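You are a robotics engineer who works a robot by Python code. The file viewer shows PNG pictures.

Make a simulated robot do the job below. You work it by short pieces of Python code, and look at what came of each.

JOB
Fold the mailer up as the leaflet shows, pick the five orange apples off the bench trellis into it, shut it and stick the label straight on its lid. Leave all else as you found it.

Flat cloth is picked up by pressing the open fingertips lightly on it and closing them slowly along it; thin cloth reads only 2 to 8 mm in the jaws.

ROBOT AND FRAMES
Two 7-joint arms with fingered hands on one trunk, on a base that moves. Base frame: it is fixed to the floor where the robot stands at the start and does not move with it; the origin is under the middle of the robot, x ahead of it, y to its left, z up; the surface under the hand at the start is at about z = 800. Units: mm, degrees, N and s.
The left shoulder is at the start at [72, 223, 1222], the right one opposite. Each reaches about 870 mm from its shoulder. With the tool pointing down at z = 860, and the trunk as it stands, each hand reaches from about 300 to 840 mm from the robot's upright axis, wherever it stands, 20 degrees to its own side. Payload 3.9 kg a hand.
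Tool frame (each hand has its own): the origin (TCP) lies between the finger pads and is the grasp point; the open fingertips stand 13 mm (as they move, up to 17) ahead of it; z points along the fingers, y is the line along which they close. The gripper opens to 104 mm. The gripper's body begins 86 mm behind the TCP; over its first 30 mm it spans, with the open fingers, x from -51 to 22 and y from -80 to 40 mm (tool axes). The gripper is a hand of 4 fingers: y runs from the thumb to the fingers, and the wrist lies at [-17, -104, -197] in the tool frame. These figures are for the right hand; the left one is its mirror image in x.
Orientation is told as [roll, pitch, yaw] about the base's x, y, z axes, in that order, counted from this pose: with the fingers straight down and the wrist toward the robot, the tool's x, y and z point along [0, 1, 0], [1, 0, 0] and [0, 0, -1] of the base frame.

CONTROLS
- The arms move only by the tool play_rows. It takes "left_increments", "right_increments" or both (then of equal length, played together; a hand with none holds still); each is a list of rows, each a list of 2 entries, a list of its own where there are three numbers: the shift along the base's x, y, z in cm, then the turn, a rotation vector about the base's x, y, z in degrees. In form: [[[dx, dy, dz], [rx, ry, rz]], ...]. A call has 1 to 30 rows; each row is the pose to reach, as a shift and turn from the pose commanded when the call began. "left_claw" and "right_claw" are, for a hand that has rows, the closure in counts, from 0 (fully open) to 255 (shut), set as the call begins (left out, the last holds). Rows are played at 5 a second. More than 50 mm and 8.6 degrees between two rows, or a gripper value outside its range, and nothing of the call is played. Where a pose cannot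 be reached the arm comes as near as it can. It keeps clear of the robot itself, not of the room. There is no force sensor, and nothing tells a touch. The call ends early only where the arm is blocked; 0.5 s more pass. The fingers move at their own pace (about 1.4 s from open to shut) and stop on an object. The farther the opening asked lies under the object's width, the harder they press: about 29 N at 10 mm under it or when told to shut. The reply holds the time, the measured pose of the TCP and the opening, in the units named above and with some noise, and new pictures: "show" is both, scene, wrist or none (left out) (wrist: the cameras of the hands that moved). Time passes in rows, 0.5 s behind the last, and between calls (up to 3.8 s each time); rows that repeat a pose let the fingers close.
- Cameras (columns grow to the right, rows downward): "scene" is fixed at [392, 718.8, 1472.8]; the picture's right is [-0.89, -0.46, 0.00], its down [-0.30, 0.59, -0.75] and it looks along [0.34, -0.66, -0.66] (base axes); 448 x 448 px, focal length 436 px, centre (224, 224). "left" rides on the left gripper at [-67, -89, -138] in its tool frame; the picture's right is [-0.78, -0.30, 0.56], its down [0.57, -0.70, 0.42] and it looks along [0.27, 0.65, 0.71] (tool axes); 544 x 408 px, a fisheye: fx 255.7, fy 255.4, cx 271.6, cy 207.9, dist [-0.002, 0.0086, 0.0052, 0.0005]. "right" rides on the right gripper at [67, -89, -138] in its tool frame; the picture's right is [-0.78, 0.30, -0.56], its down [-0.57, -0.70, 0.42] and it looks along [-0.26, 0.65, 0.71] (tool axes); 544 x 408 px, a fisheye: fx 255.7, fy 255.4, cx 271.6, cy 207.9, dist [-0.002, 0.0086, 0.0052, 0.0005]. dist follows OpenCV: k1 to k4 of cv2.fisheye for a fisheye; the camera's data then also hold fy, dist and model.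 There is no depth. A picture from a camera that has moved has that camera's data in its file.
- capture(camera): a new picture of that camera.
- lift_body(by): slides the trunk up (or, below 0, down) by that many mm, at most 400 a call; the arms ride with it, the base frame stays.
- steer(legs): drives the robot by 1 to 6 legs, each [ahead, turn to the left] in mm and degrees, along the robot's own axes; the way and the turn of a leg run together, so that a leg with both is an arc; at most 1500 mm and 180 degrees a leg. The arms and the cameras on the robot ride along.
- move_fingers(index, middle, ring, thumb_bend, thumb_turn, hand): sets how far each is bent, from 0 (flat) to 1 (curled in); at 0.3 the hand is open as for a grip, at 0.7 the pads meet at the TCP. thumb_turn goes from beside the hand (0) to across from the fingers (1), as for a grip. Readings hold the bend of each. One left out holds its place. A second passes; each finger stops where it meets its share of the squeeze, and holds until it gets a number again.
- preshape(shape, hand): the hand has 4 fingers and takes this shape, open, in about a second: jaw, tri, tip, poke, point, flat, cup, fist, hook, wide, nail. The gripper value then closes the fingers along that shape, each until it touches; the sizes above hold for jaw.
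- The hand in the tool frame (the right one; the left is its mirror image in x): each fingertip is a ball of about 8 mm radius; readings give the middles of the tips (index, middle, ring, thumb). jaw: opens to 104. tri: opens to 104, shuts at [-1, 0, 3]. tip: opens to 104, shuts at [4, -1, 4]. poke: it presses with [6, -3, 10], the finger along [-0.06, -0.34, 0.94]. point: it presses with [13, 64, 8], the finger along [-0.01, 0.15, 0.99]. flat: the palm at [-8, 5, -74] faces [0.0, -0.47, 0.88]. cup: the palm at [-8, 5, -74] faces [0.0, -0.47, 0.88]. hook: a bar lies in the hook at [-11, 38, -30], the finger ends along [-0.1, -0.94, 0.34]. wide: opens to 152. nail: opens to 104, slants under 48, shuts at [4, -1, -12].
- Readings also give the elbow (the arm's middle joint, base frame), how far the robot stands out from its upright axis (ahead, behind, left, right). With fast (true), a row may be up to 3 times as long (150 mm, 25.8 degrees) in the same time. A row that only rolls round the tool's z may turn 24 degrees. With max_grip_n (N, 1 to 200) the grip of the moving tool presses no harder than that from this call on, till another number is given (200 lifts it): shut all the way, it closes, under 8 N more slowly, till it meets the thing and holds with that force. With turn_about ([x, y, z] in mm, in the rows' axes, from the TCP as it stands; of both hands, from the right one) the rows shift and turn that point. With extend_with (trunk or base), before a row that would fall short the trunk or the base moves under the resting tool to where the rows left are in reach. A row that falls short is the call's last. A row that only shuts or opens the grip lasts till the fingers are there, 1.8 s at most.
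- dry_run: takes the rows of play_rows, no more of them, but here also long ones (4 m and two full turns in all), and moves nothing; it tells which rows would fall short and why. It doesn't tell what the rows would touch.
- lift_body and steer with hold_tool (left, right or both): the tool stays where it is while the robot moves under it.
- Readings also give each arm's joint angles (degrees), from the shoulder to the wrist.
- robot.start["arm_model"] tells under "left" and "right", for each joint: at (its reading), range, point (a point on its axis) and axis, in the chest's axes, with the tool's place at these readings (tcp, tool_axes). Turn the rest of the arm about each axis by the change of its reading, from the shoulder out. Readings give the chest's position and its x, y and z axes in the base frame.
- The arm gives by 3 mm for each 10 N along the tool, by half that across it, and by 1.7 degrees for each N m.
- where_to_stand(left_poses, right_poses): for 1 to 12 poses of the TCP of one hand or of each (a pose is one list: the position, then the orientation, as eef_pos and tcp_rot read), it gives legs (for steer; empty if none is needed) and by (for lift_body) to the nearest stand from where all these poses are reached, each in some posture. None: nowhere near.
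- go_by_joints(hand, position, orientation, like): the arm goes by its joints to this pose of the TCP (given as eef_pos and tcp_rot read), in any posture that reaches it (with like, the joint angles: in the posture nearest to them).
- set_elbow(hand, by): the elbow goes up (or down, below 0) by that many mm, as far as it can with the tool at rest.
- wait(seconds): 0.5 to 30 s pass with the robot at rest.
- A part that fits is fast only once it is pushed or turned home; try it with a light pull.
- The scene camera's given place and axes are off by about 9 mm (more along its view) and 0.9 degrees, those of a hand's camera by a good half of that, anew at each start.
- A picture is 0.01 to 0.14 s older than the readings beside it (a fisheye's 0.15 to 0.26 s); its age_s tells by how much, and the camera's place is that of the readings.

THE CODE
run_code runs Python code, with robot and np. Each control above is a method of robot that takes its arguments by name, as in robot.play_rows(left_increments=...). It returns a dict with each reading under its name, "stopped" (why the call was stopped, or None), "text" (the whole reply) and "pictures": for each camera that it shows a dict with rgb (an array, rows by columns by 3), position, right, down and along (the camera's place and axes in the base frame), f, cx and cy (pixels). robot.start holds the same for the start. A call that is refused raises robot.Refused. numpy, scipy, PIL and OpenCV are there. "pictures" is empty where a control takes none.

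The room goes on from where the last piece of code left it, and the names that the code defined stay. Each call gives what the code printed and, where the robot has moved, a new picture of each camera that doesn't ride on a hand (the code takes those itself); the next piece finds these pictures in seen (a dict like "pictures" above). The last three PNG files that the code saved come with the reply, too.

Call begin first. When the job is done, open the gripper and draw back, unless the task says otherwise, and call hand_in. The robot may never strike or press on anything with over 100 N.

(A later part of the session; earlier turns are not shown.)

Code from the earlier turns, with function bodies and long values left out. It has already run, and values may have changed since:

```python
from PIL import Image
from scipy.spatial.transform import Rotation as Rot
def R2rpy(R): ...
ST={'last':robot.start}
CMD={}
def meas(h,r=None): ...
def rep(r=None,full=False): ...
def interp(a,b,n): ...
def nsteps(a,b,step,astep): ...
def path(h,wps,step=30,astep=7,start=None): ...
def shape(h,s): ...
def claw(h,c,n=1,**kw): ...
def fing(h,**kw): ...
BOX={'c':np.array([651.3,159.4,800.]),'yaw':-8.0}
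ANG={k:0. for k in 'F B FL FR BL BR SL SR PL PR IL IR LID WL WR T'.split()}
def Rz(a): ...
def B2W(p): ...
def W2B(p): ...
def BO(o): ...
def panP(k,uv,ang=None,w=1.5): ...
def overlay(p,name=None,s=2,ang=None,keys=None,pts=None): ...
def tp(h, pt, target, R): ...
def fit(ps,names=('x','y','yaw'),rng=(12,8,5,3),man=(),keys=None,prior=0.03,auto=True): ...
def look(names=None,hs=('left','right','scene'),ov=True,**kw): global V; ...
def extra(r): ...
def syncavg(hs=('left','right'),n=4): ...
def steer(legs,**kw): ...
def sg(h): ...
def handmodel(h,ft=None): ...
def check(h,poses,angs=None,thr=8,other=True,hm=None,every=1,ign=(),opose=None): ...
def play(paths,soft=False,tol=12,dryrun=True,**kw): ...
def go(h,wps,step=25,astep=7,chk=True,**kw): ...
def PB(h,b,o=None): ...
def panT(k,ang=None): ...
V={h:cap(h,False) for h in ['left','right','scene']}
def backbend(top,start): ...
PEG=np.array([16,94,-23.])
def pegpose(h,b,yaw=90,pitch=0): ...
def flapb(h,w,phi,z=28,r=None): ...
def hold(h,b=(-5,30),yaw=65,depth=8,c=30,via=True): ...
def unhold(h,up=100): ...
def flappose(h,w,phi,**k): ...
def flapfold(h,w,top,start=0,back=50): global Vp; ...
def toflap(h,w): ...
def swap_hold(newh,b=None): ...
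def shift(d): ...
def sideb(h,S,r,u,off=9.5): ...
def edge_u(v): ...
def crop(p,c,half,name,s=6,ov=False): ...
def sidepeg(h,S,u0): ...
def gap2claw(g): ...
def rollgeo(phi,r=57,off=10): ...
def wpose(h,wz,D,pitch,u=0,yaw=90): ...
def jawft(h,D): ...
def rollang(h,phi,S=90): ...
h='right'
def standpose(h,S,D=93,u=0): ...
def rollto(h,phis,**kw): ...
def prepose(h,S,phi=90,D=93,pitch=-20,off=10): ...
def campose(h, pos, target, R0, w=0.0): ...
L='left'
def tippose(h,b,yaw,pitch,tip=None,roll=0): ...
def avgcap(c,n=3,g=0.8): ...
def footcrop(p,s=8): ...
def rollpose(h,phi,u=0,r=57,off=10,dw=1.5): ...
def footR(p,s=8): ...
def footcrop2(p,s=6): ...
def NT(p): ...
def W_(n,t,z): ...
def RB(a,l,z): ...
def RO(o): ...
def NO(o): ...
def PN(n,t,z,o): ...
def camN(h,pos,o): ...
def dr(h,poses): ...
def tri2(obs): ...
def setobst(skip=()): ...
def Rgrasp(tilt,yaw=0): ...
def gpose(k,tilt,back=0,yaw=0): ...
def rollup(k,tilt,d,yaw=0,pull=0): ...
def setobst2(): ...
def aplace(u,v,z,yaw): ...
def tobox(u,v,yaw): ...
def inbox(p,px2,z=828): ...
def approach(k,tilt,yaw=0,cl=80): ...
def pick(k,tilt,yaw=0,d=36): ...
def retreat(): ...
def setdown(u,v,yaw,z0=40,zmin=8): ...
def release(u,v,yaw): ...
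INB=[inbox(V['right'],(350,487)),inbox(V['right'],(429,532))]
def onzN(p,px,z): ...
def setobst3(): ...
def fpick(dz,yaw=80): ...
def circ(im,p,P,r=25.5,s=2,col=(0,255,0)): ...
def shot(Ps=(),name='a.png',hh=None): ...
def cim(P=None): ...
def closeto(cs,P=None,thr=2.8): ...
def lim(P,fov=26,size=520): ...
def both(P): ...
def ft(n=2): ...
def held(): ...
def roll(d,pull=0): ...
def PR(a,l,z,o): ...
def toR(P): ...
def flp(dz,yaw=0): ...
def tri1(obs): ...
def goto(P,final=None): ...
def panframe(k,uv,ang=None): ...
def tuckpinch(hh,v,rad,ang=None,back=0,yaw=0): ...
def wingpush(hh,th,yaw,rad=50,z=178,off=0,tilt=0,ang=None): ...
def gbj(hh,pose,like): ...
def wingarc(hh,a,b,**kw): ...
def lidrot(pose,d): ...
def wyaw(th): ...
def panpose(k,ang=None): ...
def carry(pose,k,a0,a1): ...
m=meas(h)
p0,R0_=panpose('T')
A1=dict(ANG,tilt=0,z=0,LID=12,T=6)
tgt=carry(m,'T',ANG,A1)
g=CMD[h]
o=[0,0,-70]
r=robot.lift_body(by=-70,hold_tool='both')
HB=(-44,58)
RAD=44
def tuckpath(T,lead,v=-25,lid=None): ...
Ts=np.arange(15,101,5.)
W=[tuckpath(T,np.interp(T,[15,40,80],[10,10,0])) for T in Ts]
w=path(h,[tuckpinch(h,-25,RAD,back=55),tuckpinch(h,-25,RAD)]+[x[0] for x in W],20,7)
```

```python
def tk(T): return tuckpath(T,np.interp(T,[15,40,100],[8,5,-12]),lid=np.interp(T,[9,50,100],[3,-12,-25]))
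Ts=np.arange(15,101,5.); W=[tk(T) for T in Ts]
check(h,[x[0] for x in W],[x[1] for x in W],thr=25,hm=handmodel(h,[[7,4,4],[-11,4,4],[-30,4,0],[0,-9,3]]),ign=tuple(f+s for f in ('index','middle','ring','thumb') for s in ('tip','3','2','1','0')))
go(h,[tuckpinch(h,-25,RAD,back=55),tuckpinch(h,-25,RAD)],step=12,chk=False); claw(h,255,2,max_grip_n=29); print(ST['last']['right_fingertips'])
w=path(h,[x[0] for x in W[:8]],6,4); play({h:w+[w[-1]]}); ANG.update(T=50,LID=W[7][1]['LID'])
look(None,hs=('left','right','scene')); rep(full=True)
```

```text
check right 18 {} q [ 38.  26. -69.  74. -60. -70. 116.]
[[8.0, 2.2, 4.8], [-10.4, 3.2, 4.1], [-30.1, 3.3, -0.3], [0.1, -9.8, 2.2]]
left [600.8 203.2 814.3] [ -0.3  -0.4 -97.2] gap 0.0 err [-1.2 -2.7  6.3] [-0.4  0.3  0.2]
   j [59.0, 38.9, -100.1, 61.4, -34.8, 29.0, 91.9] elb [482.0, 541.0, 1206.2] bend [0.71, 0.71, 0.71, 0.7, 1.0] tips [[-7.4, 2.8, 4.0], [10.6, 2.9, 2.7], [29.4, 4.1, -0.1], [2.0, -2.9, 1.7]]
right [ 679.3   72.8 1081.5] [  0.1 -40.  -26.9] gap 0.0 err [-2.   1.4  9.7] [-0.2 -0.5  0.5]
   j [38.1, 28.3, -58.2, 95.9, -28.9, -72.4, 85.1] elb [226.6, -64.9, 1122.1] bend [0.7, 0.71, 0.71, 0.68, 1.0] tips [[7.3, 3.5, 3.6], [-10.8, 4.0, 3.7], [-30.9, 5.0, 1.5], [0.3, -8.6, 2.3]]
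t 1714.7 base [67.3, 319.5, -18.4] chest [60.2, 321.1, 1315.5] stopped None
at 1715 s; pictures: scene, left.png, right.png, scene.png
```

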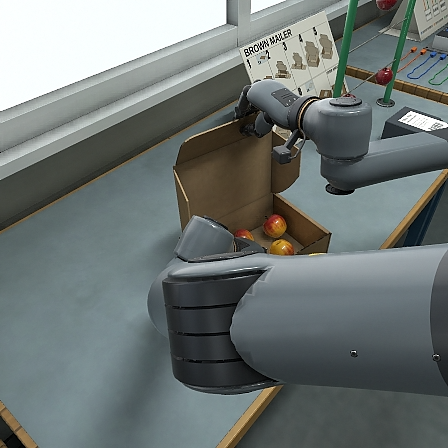

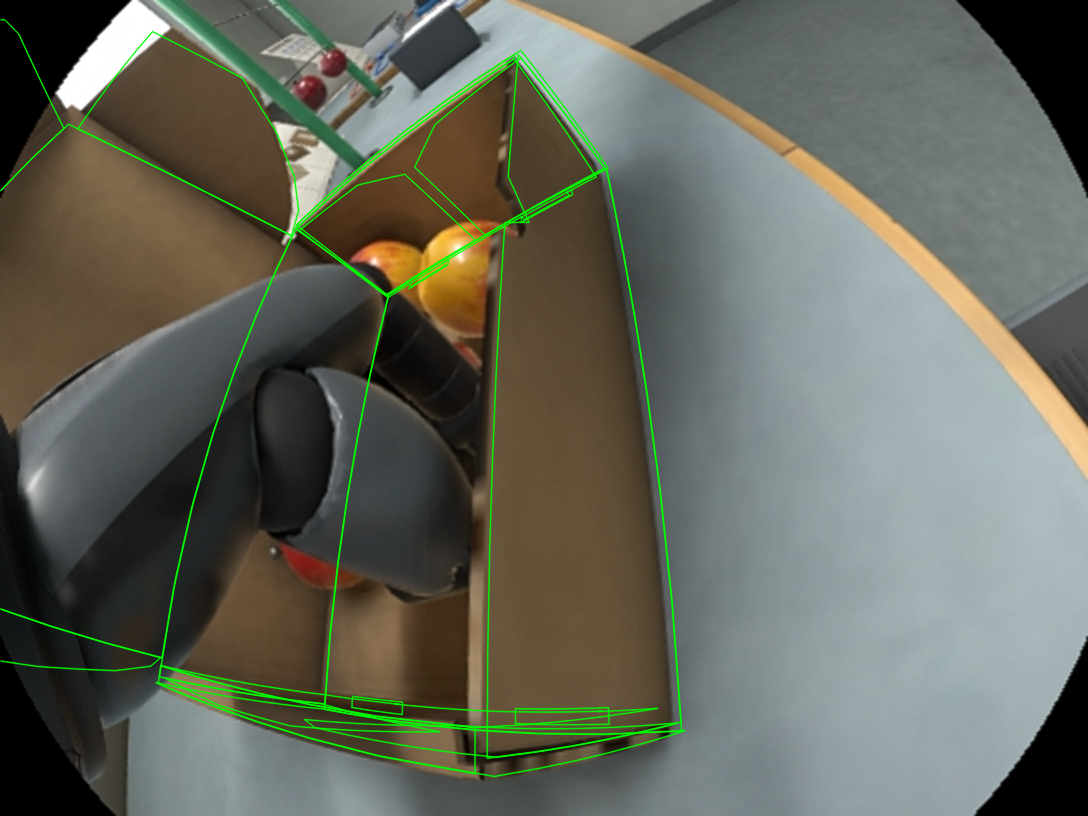

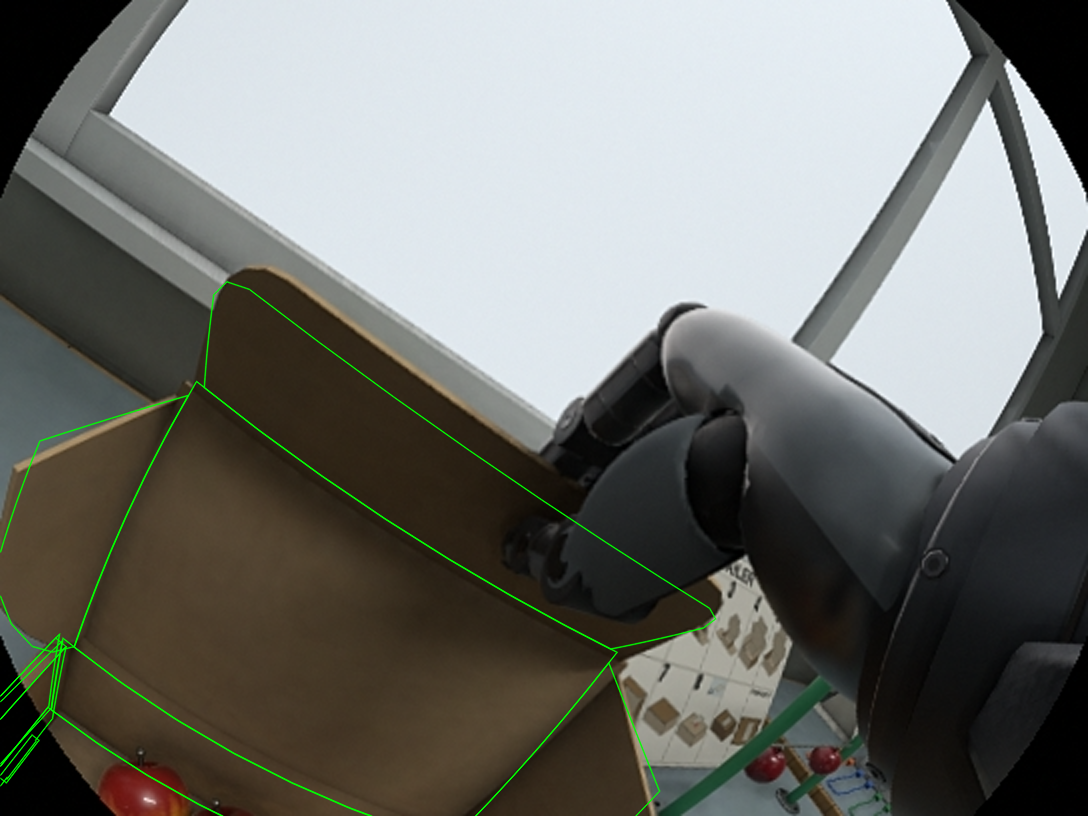

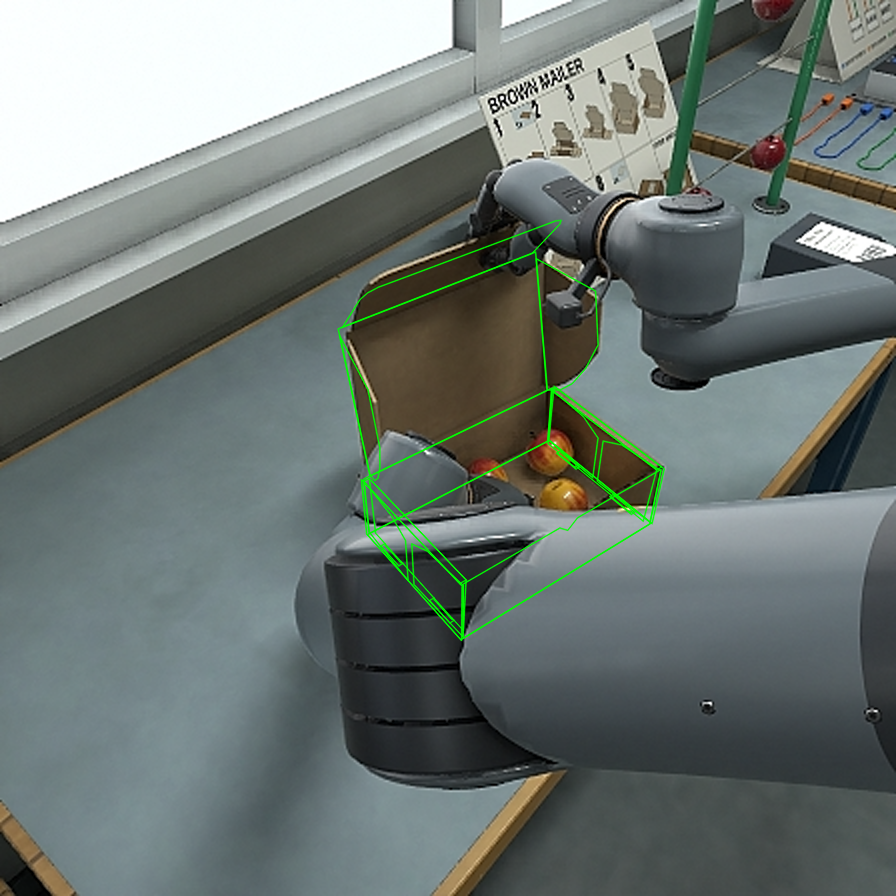

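```python
fit([V['right'],V['scene']],('LID','T'),rng=(12,8,5,3),keys=['LID','T','WL','WR'])
m=meas(h); p0,R0_=panpose('T'); print('tip in tuck frame',R0_.T@(m[0]+3.5*m[1][:,2]-p0))
for i in (8,9,10,11):
    play({h:path(h,[W[i][0]],3,3)+[W[i][0]]},tol=16); print(Ts[i],np.round(meas(h)[0]-CMD[h][0],1),np.round(meas(L)[0]-CMD[L][0],1))
ANG.update(T=60,LID=-14)
look(('LID','T'),hs=('right','scene'),rng=(12,8,5,3),keys=['LID','T','WL','WR'])
m=meas(h); p0,R0_=panpose('T'); print('tip in tuck frame',R0_.T@(m[0]+3.5*m[1][:,2]-p0))
```

```text
fit {'LID': -8.3, 'T': 50.0} med res 0.95 {'WL': 26, 'WR': 9, 'LID': 15}
tip in tuck frame [362.8 -24.7 -12.2]
55.0 [-1.8  1.  10.5] [-1.2 -2.7  6.3]
60.0 [-1.2  1.4  9. ] [-1.2 -2.7  6.3]
65.0 [-1.7  0.3  9. ] [-1.2 -2.7  6.2]
70.0 [-1.6 -0.   6.8] [-1.2 -2.7  6.2]
fit {'LID': -16.6, 'T': 64.9} med res 0.46 {'T': 15, 'WL': 19, 'LID': 16, 'WR': 4}
tip in tuck frame [365.8 -25.7   0.5]
at 1718 s; pictures: scene, right.png, scene.png
```

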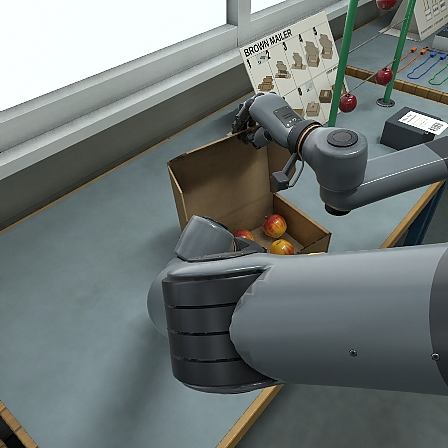

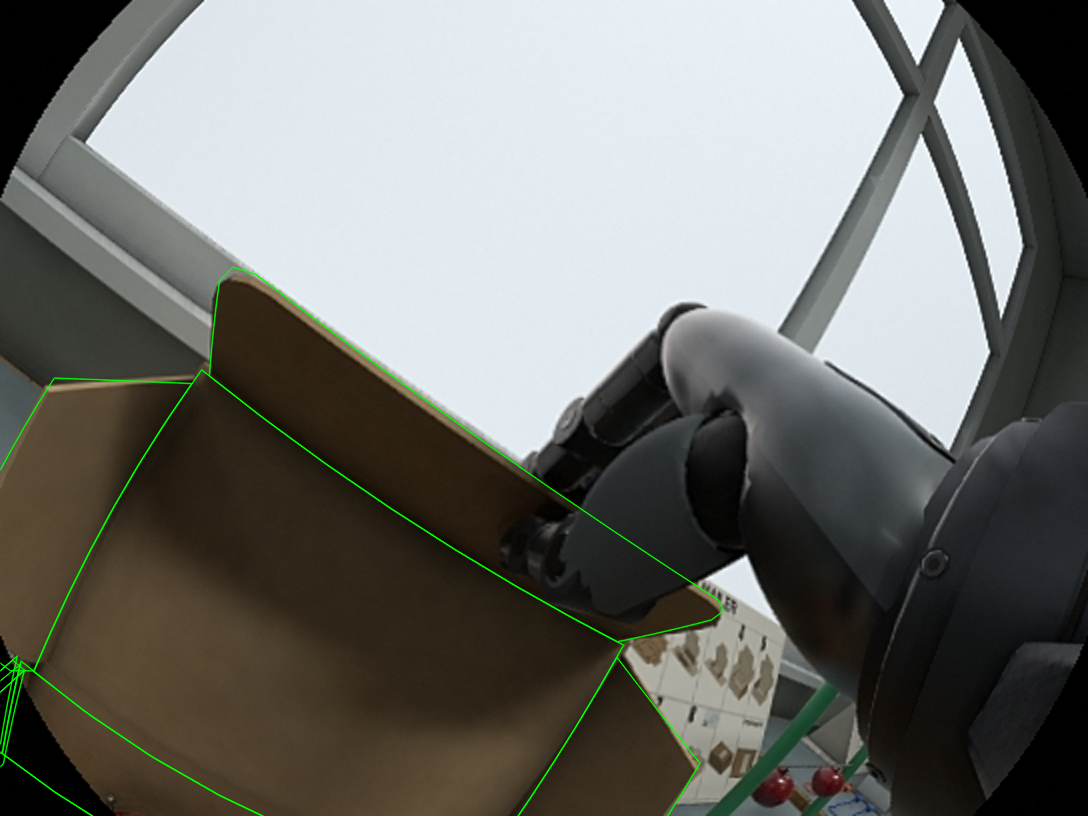

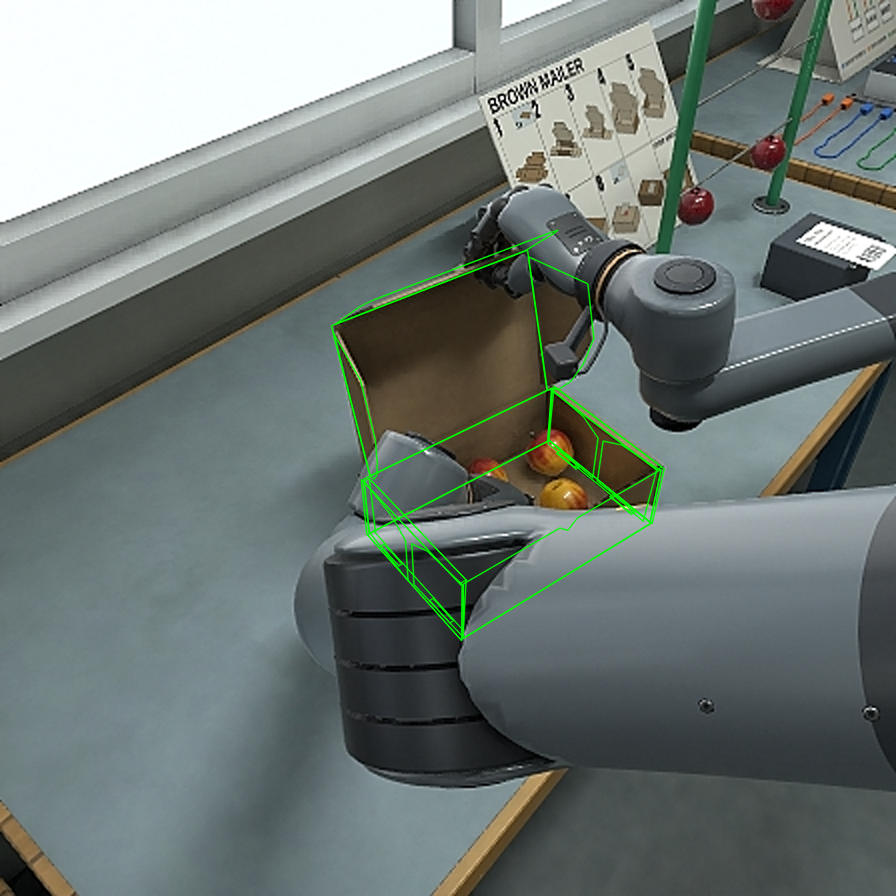

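```python
robot.wait(seconds=3); ST['last']=robot.wait(seconds=0.5); print('after wait',np.round(meas(h)[0]-CMD[h][0],1))
for i in range(12,18):
    play({h:path(h,[W[i][0]],3,3)+[W[i][0]]},tol=16); print(Ts[i],np.round(meas(h)[0]-CMD[h][0],1),np.round(meas(L)[0]-CMD[L][0],1))
ANG.update(T=96,LID=-24)
look(('LID','T'),hs=('right','scene'),rng=(12,8,5,3),keys=['LID','T','WL','WR'])
for T in (95,90,85,80,75,70,65,60):
    g,a=tuckpath(T,np.interp(T,[60,100],[0,-12]),lid=np.interp(T,[60,100],[-8,-25])); play({h:path(h,[g],4,3)+[g]},tol=16); print(T,np.round(meas(h)[0]-CMD[h][0],1))
```

```text
after wait [-1.5  0.8  5.6]
75.0 [-0.8  0.4  4.8] [-1.2 -2.8  6.2]
80.0 [-1.2  0.4  3.6] [-1.2 -2.8  6.2]
85.0 [-0.6  1.   4.7] [-1.2 -2.8  6.2]
90.0 [-2.5 -0.2  7.6] [-1.2 -2.8  6.2]
95.0 [-0.7 -0.4  6.4] [-1.2 -2.8  6.2]
100.0 [-0.6 -0.5  7.8] [-1.3 -2.7  6.2]
fit {'LID': -26.8, 'T': 96.7} med res 1.46 {'T': 37, 'WL': 27, 'LID': 40}
95 [-1.1 -0.1  5.7]
90 [-1.9  0.8  4.4]
85 [-0.4  1.3  3.9]
80 [-1.1  0.7  3.7]
75 [-0.7  0.3  2.6]
70 [-0.2 -1.   2. ]
65 [ 0.3 -0.2 -0.8]
60 [ 0.2 -0.5  1.1]
at 1733 s; pictures: scene, right.png, scene.png
```

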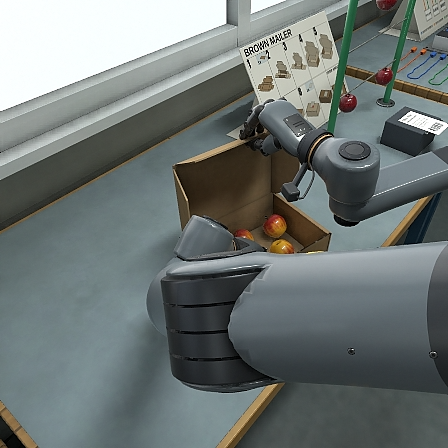

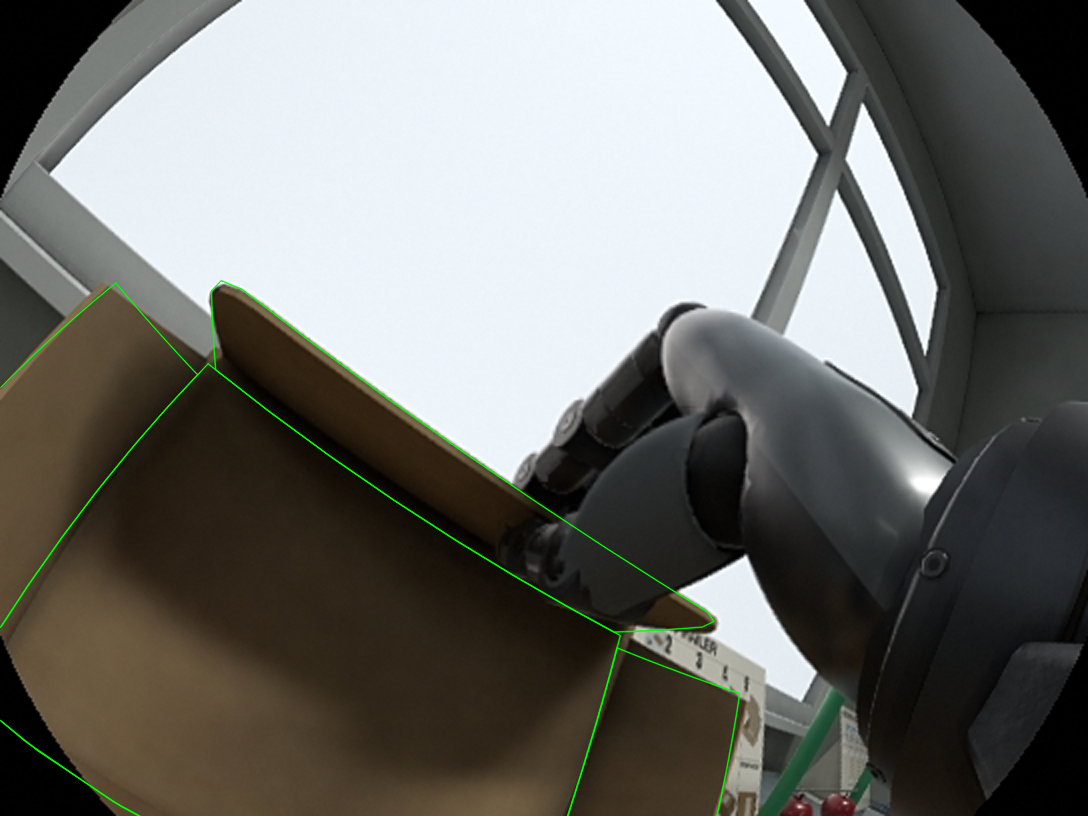

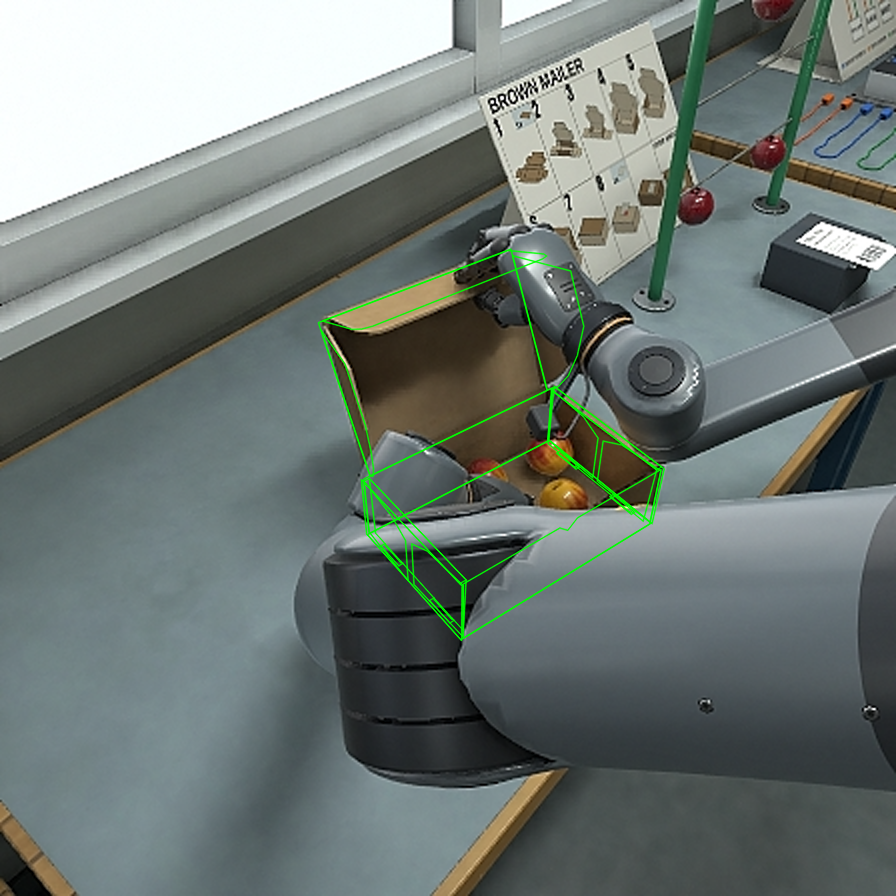

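```python
claw(h,140,3); g=CMD[h]; go(h,[(g[0]-65*g[1][:,2],g[1])],step=12,chk=False); ANG.update(T=62,LID=-3)
go(h,[PB(h,[-70,-230,260],[0,-20,30])],step=25)
unhold(L,up=130); go(L,[PB(L,[-90,250,220],[0,0,-55])],step=25)
look(('x','y','yaw','LID','T','WL','WR'),hs=('left','right','scene'),rng=(12,8,5,3),keys=['F','B','LID','T','WL','WR','SL','SR']); rep(full=True); print(PEG)
```

```text
check right 10 {} q [  0.  99. -37. 137.  -9. -24.  93.]
check left 9 {} q [  74.   86. -103.   95.  -36.   36.  104.]
fit {'x': 616.0, 'y': 132.1, 'yaw': -27.1, 'LID': -8.4, 'T': 75.2, 'WL': 77.0, 'WR': 77.8} med res 0.45 {'F': 76, 'T': 19, 'SL': 33, 'SR': 58, 'LID': 49, 'WL': 34, 'WR': 21}
left [ 647.5  397.2 1019.6] [ -0.1   0.2 -82.7] gap 0.0 err [-1.9 -0.4 -0.4] [ 0.2  0.1 -0.3]
   j [73.6, 86.0, -101.8, 95.2, -36.7, 36.9, 104.1] elb [421.3, 709.0, 1366.8] bend [0.71, 0.71, 0.71, 0.7, 1.0] tips [[-7.4, 2.8, 4.0], [10.6, 2.9, 2.7], [29.6, 5.1, -0.2], [2.0, -2.9, 1.7]]
right [ 448.7  -38.9 1058.9] [  0.1 -20.    2.4] gap 46.4 err [ 2.1 -1.  -1.1] [ 0.1  0.  -0.2]
   j [0.6, 99.2, -37.3, 136.5, -10.5, -24.3, 94.3] elb [-10.0, -193.9, 1343.7] bend [0.52, 0.52, 0.52, 0.52, 1.0] tips [[9.1, 30.6, 4.7], [-11.1, 31.0, 3.7], [-32.1, 31.5, 0.1], [0.1, -32.4, 3.1]]
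t 1744.9 base [67.3, 319.6, -18.4] chest [64.4, 321.5, 1316.5] stopped None
[ 16.  94. -23.]
at 1745 s; pictures: scene, left.png, right.png, scene.png
```

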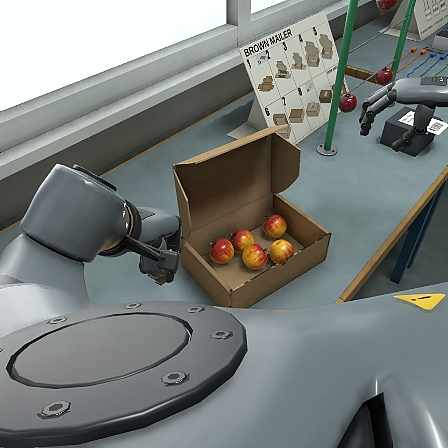

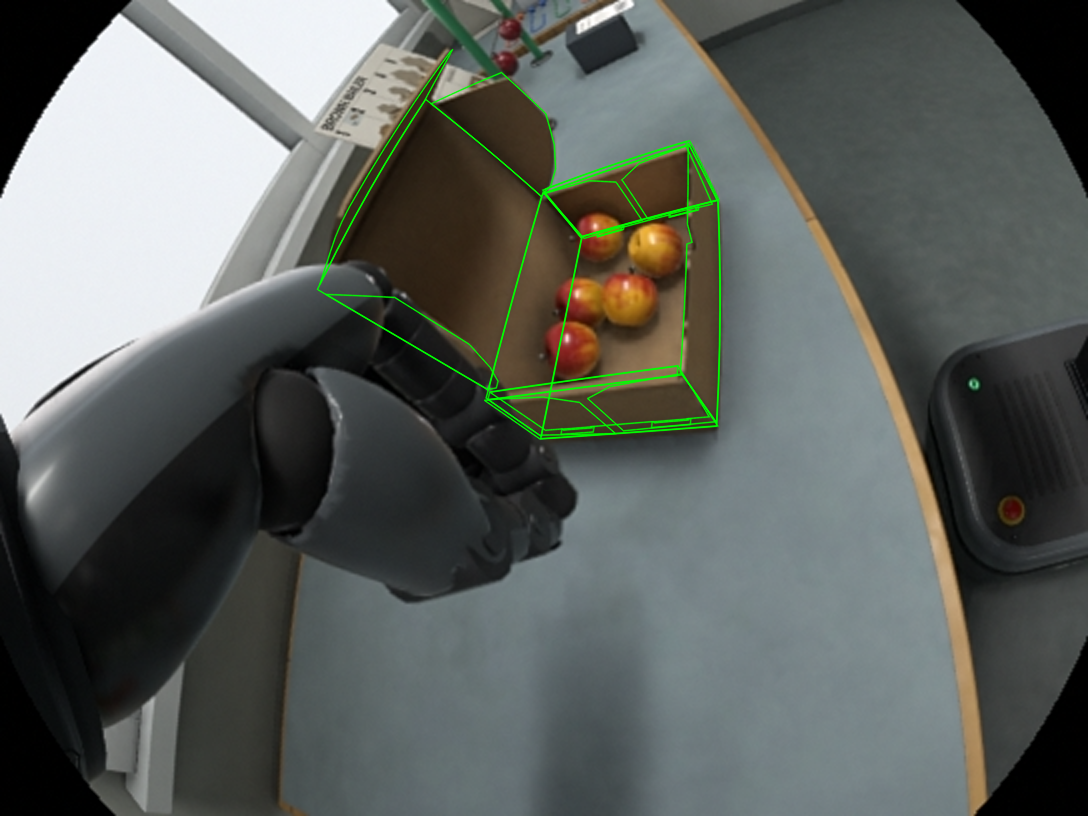

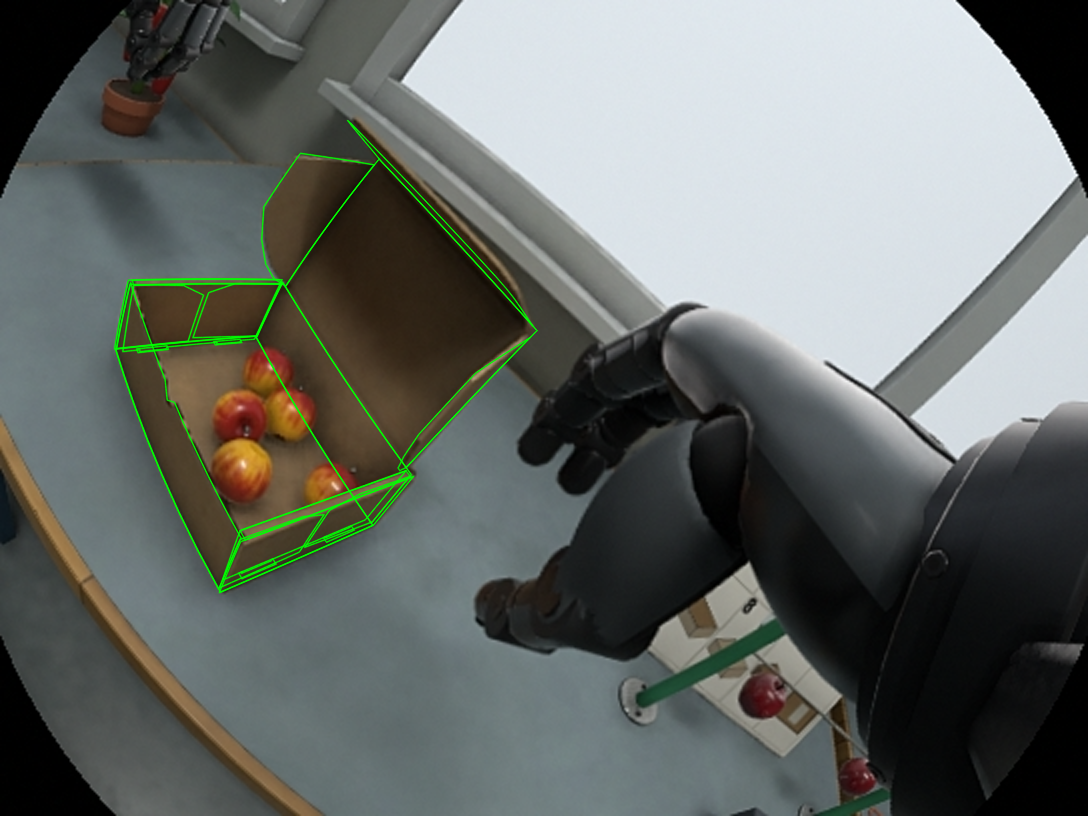

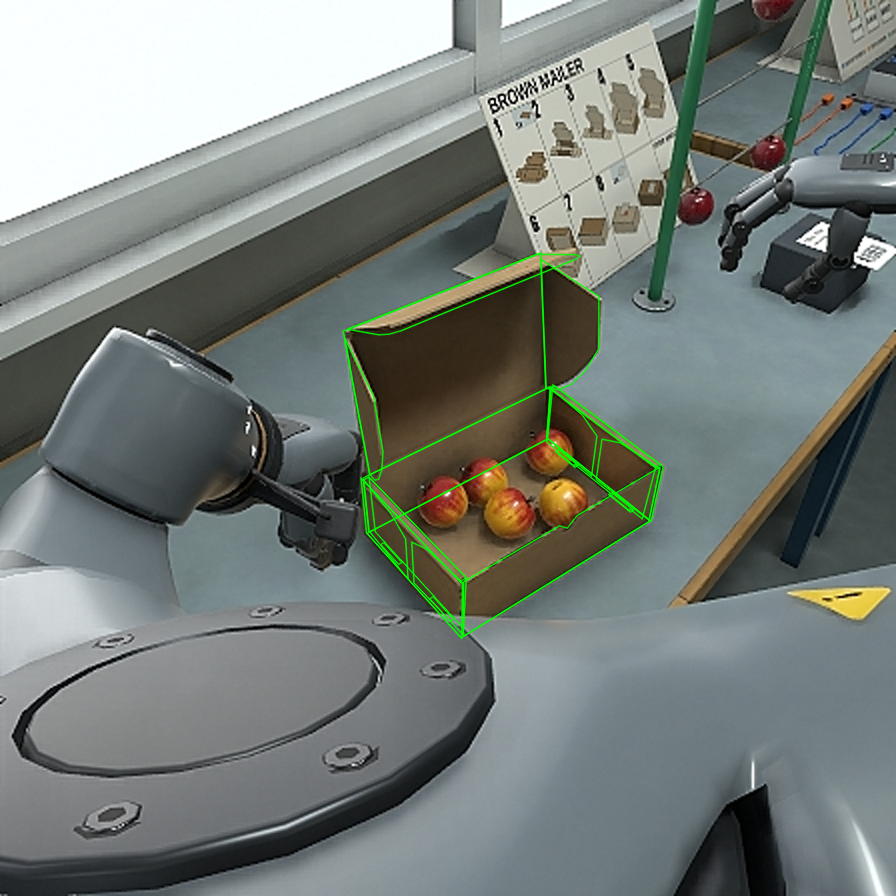

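```python
ANG['T']=68
INB[:]=[inbox(V['scene'],px) for px in [(443,502),(484,481),(509,512),(564,503),(549,452)]]; setobst2()
play({h:[CMD[h]],L:[CMD[L]]},max_grip_n=40)
for hh in (L,h):
    shape(hh,'point'); fing(hh,index=0); fing(hh,index=0); print(ST['last'][hh+'_fingertips'])
def wingpeg(hh,lid,th,off=0,x=118,r=28,yaw=75,pitch=-18):
    k='WL' if hh=='left' else 'WR'; a=dict(ANG,LID=lid); a[k]=th
    P=panP(k,(159.5+x,sg(hh)*(115+r)),a,w=-8-off)[0]
    return tp(hh,np.array(ST['last'][hh+'_fingertips'][0]),P,BO([0,pitch,-sg(hh)*yaw]))
for hh,yw in ((L,70),(h,85)):
    w=path(hh,[wingpeg(hh,-8,77,off=45,yaw=yw)]+[wingpeg(hh,l,100,yaw=yw) for l in (-8,10,30,50,66)],35,8); print(hh,len(w),dr(hh,w[:30])); check(hh,w[-7:],angs=[dict(ANG,WL=100,WR=100,LID=l) for l in np.linspace(0,66,7)],other=False,ign=('indextip','index3'))
```

```text
[[-17.2, 94.5, -24.2], [10.6, -7.3, -55.8], [30.2, -10.4, -61.0], [-17.5, 30.2, -28.1]]
[[17.3, 94.7, -23.3], [-10.4, -6.5, -55.5], [-29.7, -8.5, -61.0], [18.4, 30.0, -25.2]]
left 15 left hand would fall short: row 6 (row 6: the arm is stretched; short by 18.0 mm and 2.0 degrees; another posture of the arm reaches the last pose; with extend_with the robot looks for a place from which the rows are in reach)
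check left 7 {} q [ 47.  53. -89.  57. -10.  50.  58.]
right 16 ok
check right 7 {} q [ 45.  62. -92.  73.  -5.  41.  54.]
at 1754 s; pictures: scene
```

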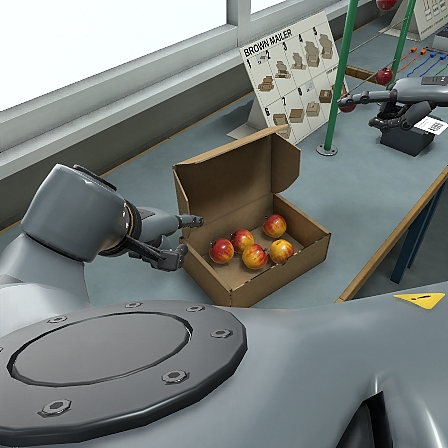

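```python
steer([[60,-6]],hold_tool='both')
r=robot.lift_body(by=-50,hold_tool='both'); ST['last']=r; print(extra(r),r['stopped']); syncavg(n=2); rep(full=True)
YW={L:72,h:82}
for hh in (L,h):
    yw=YW[hh]; w=path(hh,[wingpeg(hh,-8,77,off=45,yaw=yw)]+[wingpeg(hh,l,100,yaw=yw) for l in (-8,10,30,50,66)],35,8); print(hh,len(w),dr(hh,w[:30]))
P={hh:path(hh,[wingpeg(hh,-8,77,off=45,yaw=YW[hh]),wingpeg(hh,-8,77,off=12,yaw=YW[hh])],20,6) for hh in (L,h)}
for hh in P: check(hh,P[hh])
play(P)
look(('x','y','yaw','LID'),hs=('left','right','scene'),rng=(8,5,3),keys=['F','B','LID','WL','WR','SL','SR']); rep(full=True)
```

```text
[] None [119.8, 299.7, -24.5]
['right hand out of reach, approached as far as the arm can: row 1'] None
left [ 648.8  396.3 1018.8] [  0.1  -0.1 -82.8] gap 50.5 err [0. 0. 0.] [-0. -0. -0.]
   j [67.0, 106.4, -101.6, 112.5, -36.9, 32.2, 100.3] elb [435.1, 707.3, 1387.0] bend [0.0, 1.0, 1.0, 0.99, 0.88] tips [[-17.2, 94.5, -24.2], [10.6, -7.3, -55.8], [30.2, -10.4, -61.0], [-17.5, 30.2, -28.1]]
right [ 446.7  -39.8 1060.1] [  0.2 -20.    2.4] gap 50.3 err [-0.1  0.   0. ] [ 0.  0. -0.]
   j [14.8, 103.3, -54.1, 143.9, -18.3, -25.7, 100.0] elb [2.1, -205.6, 1360.2] bend [0.0, 1.0, 1.0, 1.0, 0.87] tips [[17.3, 94.7, -23.3], [-10.4, -6.5, -55.5], [-29.7, -8.5, -61.0], [18.4, 30.0, -25.2]]
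t 1760.5 base [119.8, 299.7, -24.5] chest [120.1, 299.5, 1308.0] stopped None
left 15 ok
right 16 ok
check left 12 {} q [ 58.  66. -95.  62.  -5.  56.  63.]
check right 13 {} q [ 56.  61. -87.  68. -17.  49.  72.]
fit {'x': 619.9, 'y': 133.9, 'yaw': -26.6, 'LID': -7.3} med res 0.99 {'F': 27, 'B': 13, 'LID': 34, 'WL': 19, 'WR': 17, 'SL': 34, 'SR': 30}
left [780.2 302.1 947.3] [  0.2 -17.9 -99.1] gap 50.5 err [ 0.1  0.1 -0. ] [ 0.1 -0.2  0. ]
   j [58.0, 66.0, -95.8, 62.0, -4.3, 55.6, 62.9] elb [546.1, 594.2, 1264.7] bend [0.0, 1.0, 1.0, 0.99, 0.88] tips [[-17.2, 94.5, -24.2], [10.6, -7.3, -55.8], [30.2, -10.4, -61.0], [-17.5, 30.2, -28.1]]
right [ 588.5 -107.3  946.8] [  0.1 -18.2  54.8] gap 50.3 err [ 1.2  0.5 -1.3] [ 0.2 -0.  -0.1]
   j [54.6, 60.2, -84.5, 67.5, -18.8, 49.8, 72.9] elb [193.7, -206.1, 1239.7] bend [0.0, 1.0, 1.0, 1.0, 0.87] tips [[17.3, 94.7, -23.3], [-10.4, -6.5, -55.5], [-29.7, -8.5, -61.0], [18.4, 30.0, -25.2]]
t 1764.2 base [119.8, 299.7, -24.5] chest [120.3, 299.5, 1307.7] stopped None
at 1764 s; pictures: scene, left.png, right.png, scene.png
```

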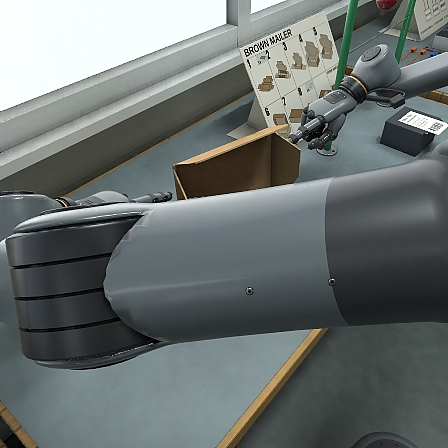

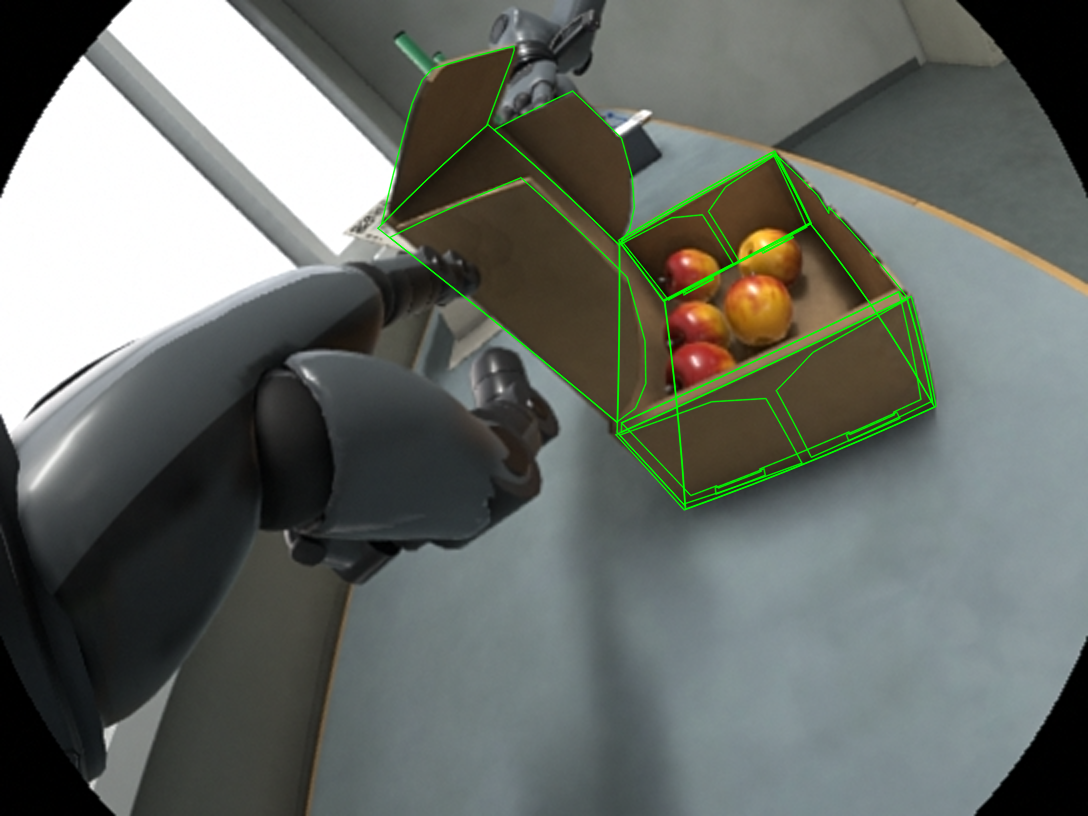

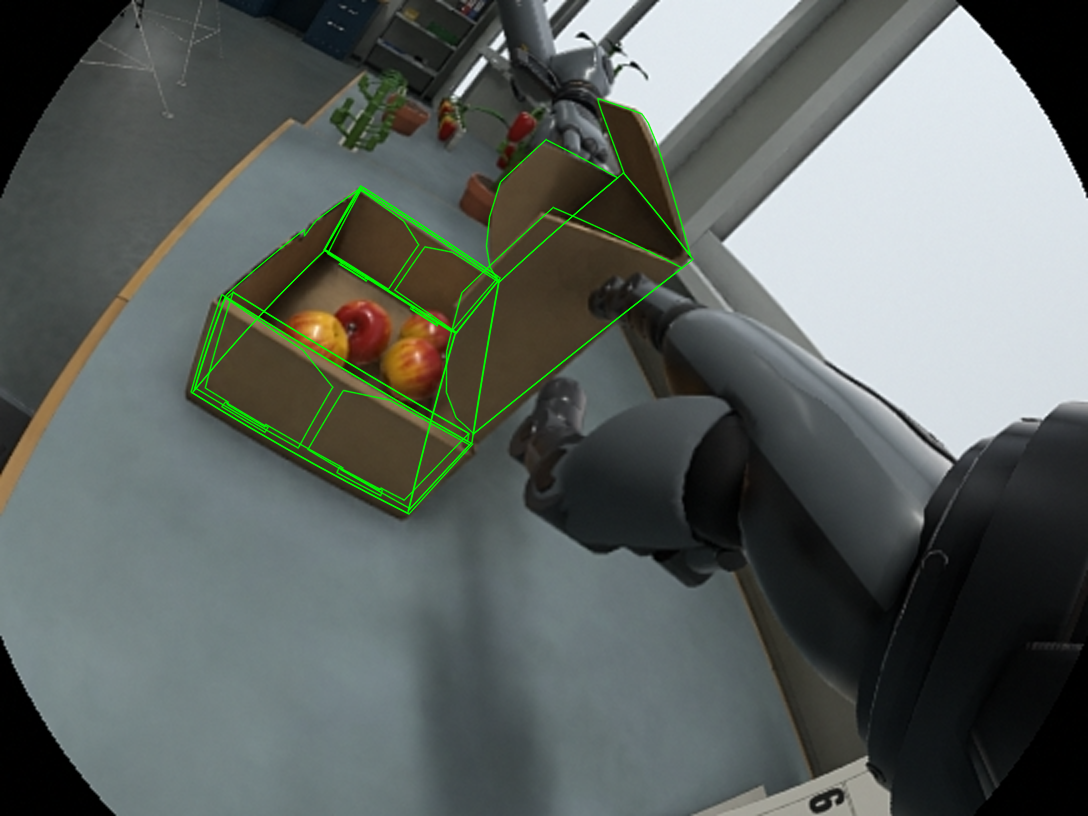

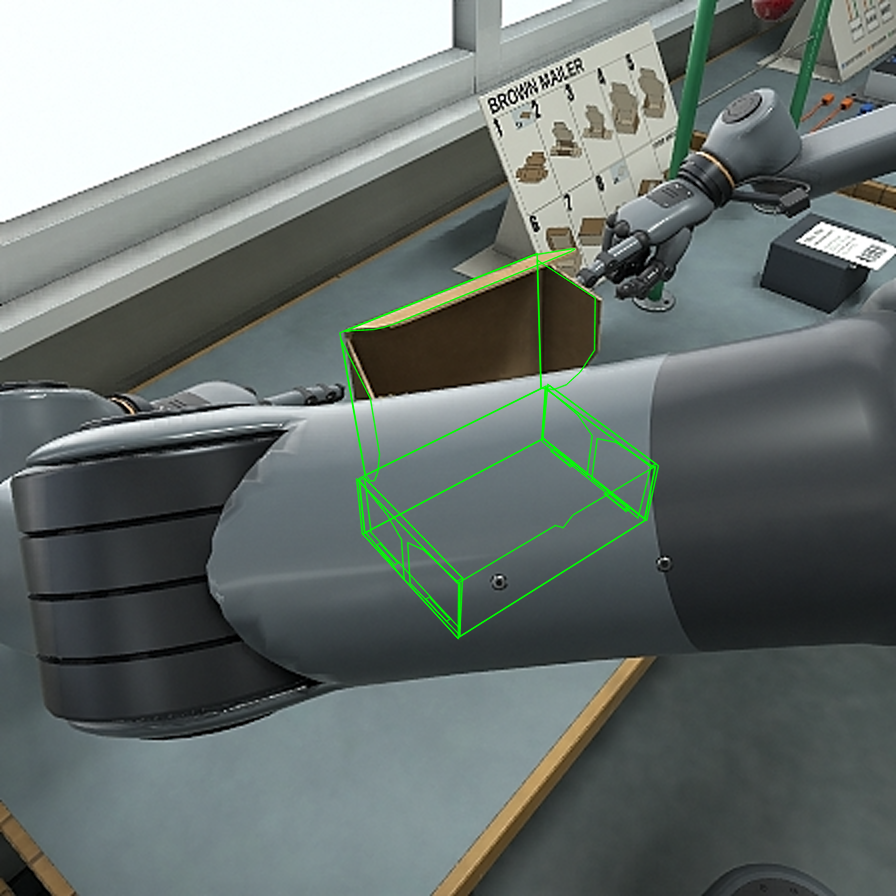

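```python
BOX['c']=np.array([615.7,132.8,800.]); BOX['yaw']=-27.2; ANG['LID']=-8
TH=106
def pegs(lid,th=None,off=0): return {hh:wingpeg(hh,lid,TH if th is None else th,off=off,yaw=YW[hh]) for hh in (L,h)}
def both_go(states,step=6):
    P={hh:[] for hh in (L,h)}; cur={hh:CMD[hh] for hh in (L,h)}
    for s in states:
        n=max(nsteps(cur[hh],s[hh],step,5) for hh in P)
        for hh in P: P[hh]+=interp(cur[hh],s[hh],n); cur[hh]=s[hh]
    for hh in P: P[hh].append(P[hh][-1])
    play(P); print({hh:np.round(Rz(BOX['yaw']).T@(meas(hh)[0]-CMD[hh][0]),1).tolist() for hh in P},[ST['last'][hh+'_fingertips'][0] for hh in P])
both_go([pegs(-8,77,3),pegs(-8,90),pegs(-8)],step=3)
ANG.update(WL=98,WR=98)
look(('WL','WR'),hs=('left','right'),rng=(12,8,5,3),keys=['WL','WR'])
im0=[overlay(V[x],s=2)[0:600,200:900] for x in ('left','right')]
both_go([pegs(l) for l in (-2,4,10,15,20)]); ANG['LID']=20
look(('LID','WL','WR'),hs=('left','right'),rng=(12,8,5,3),keys=['LID','WL','WR'])
Image.fromarray(np.hstack(im0)).save('scene.png')
```

```text
{'left': [-1.3, 3.1, -0.1], 'right': [-1.8, -0.6, 0.5]} [[-16.9, 95.0, -24.4], [16.4, 92.2, -20.2]]
fit {'WL': 98.0, 'WR': 107.7} med res 3.0 {'WR': 5}
{'left': [0.7, 1.1, -0.0], 'right': [-0.2, -0.9, -0.0]} [[-15.7, 95.4, -23.8], [17.1, 95.6, -24.9]]
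fit {'LID': 27.1, 'WL': 98.0, 'WR': 107.7} med res 1.42 {'LID': 13, 'WR': 1}
at 1773 s; pictures: scene, left.png, right.png, scene.png
```

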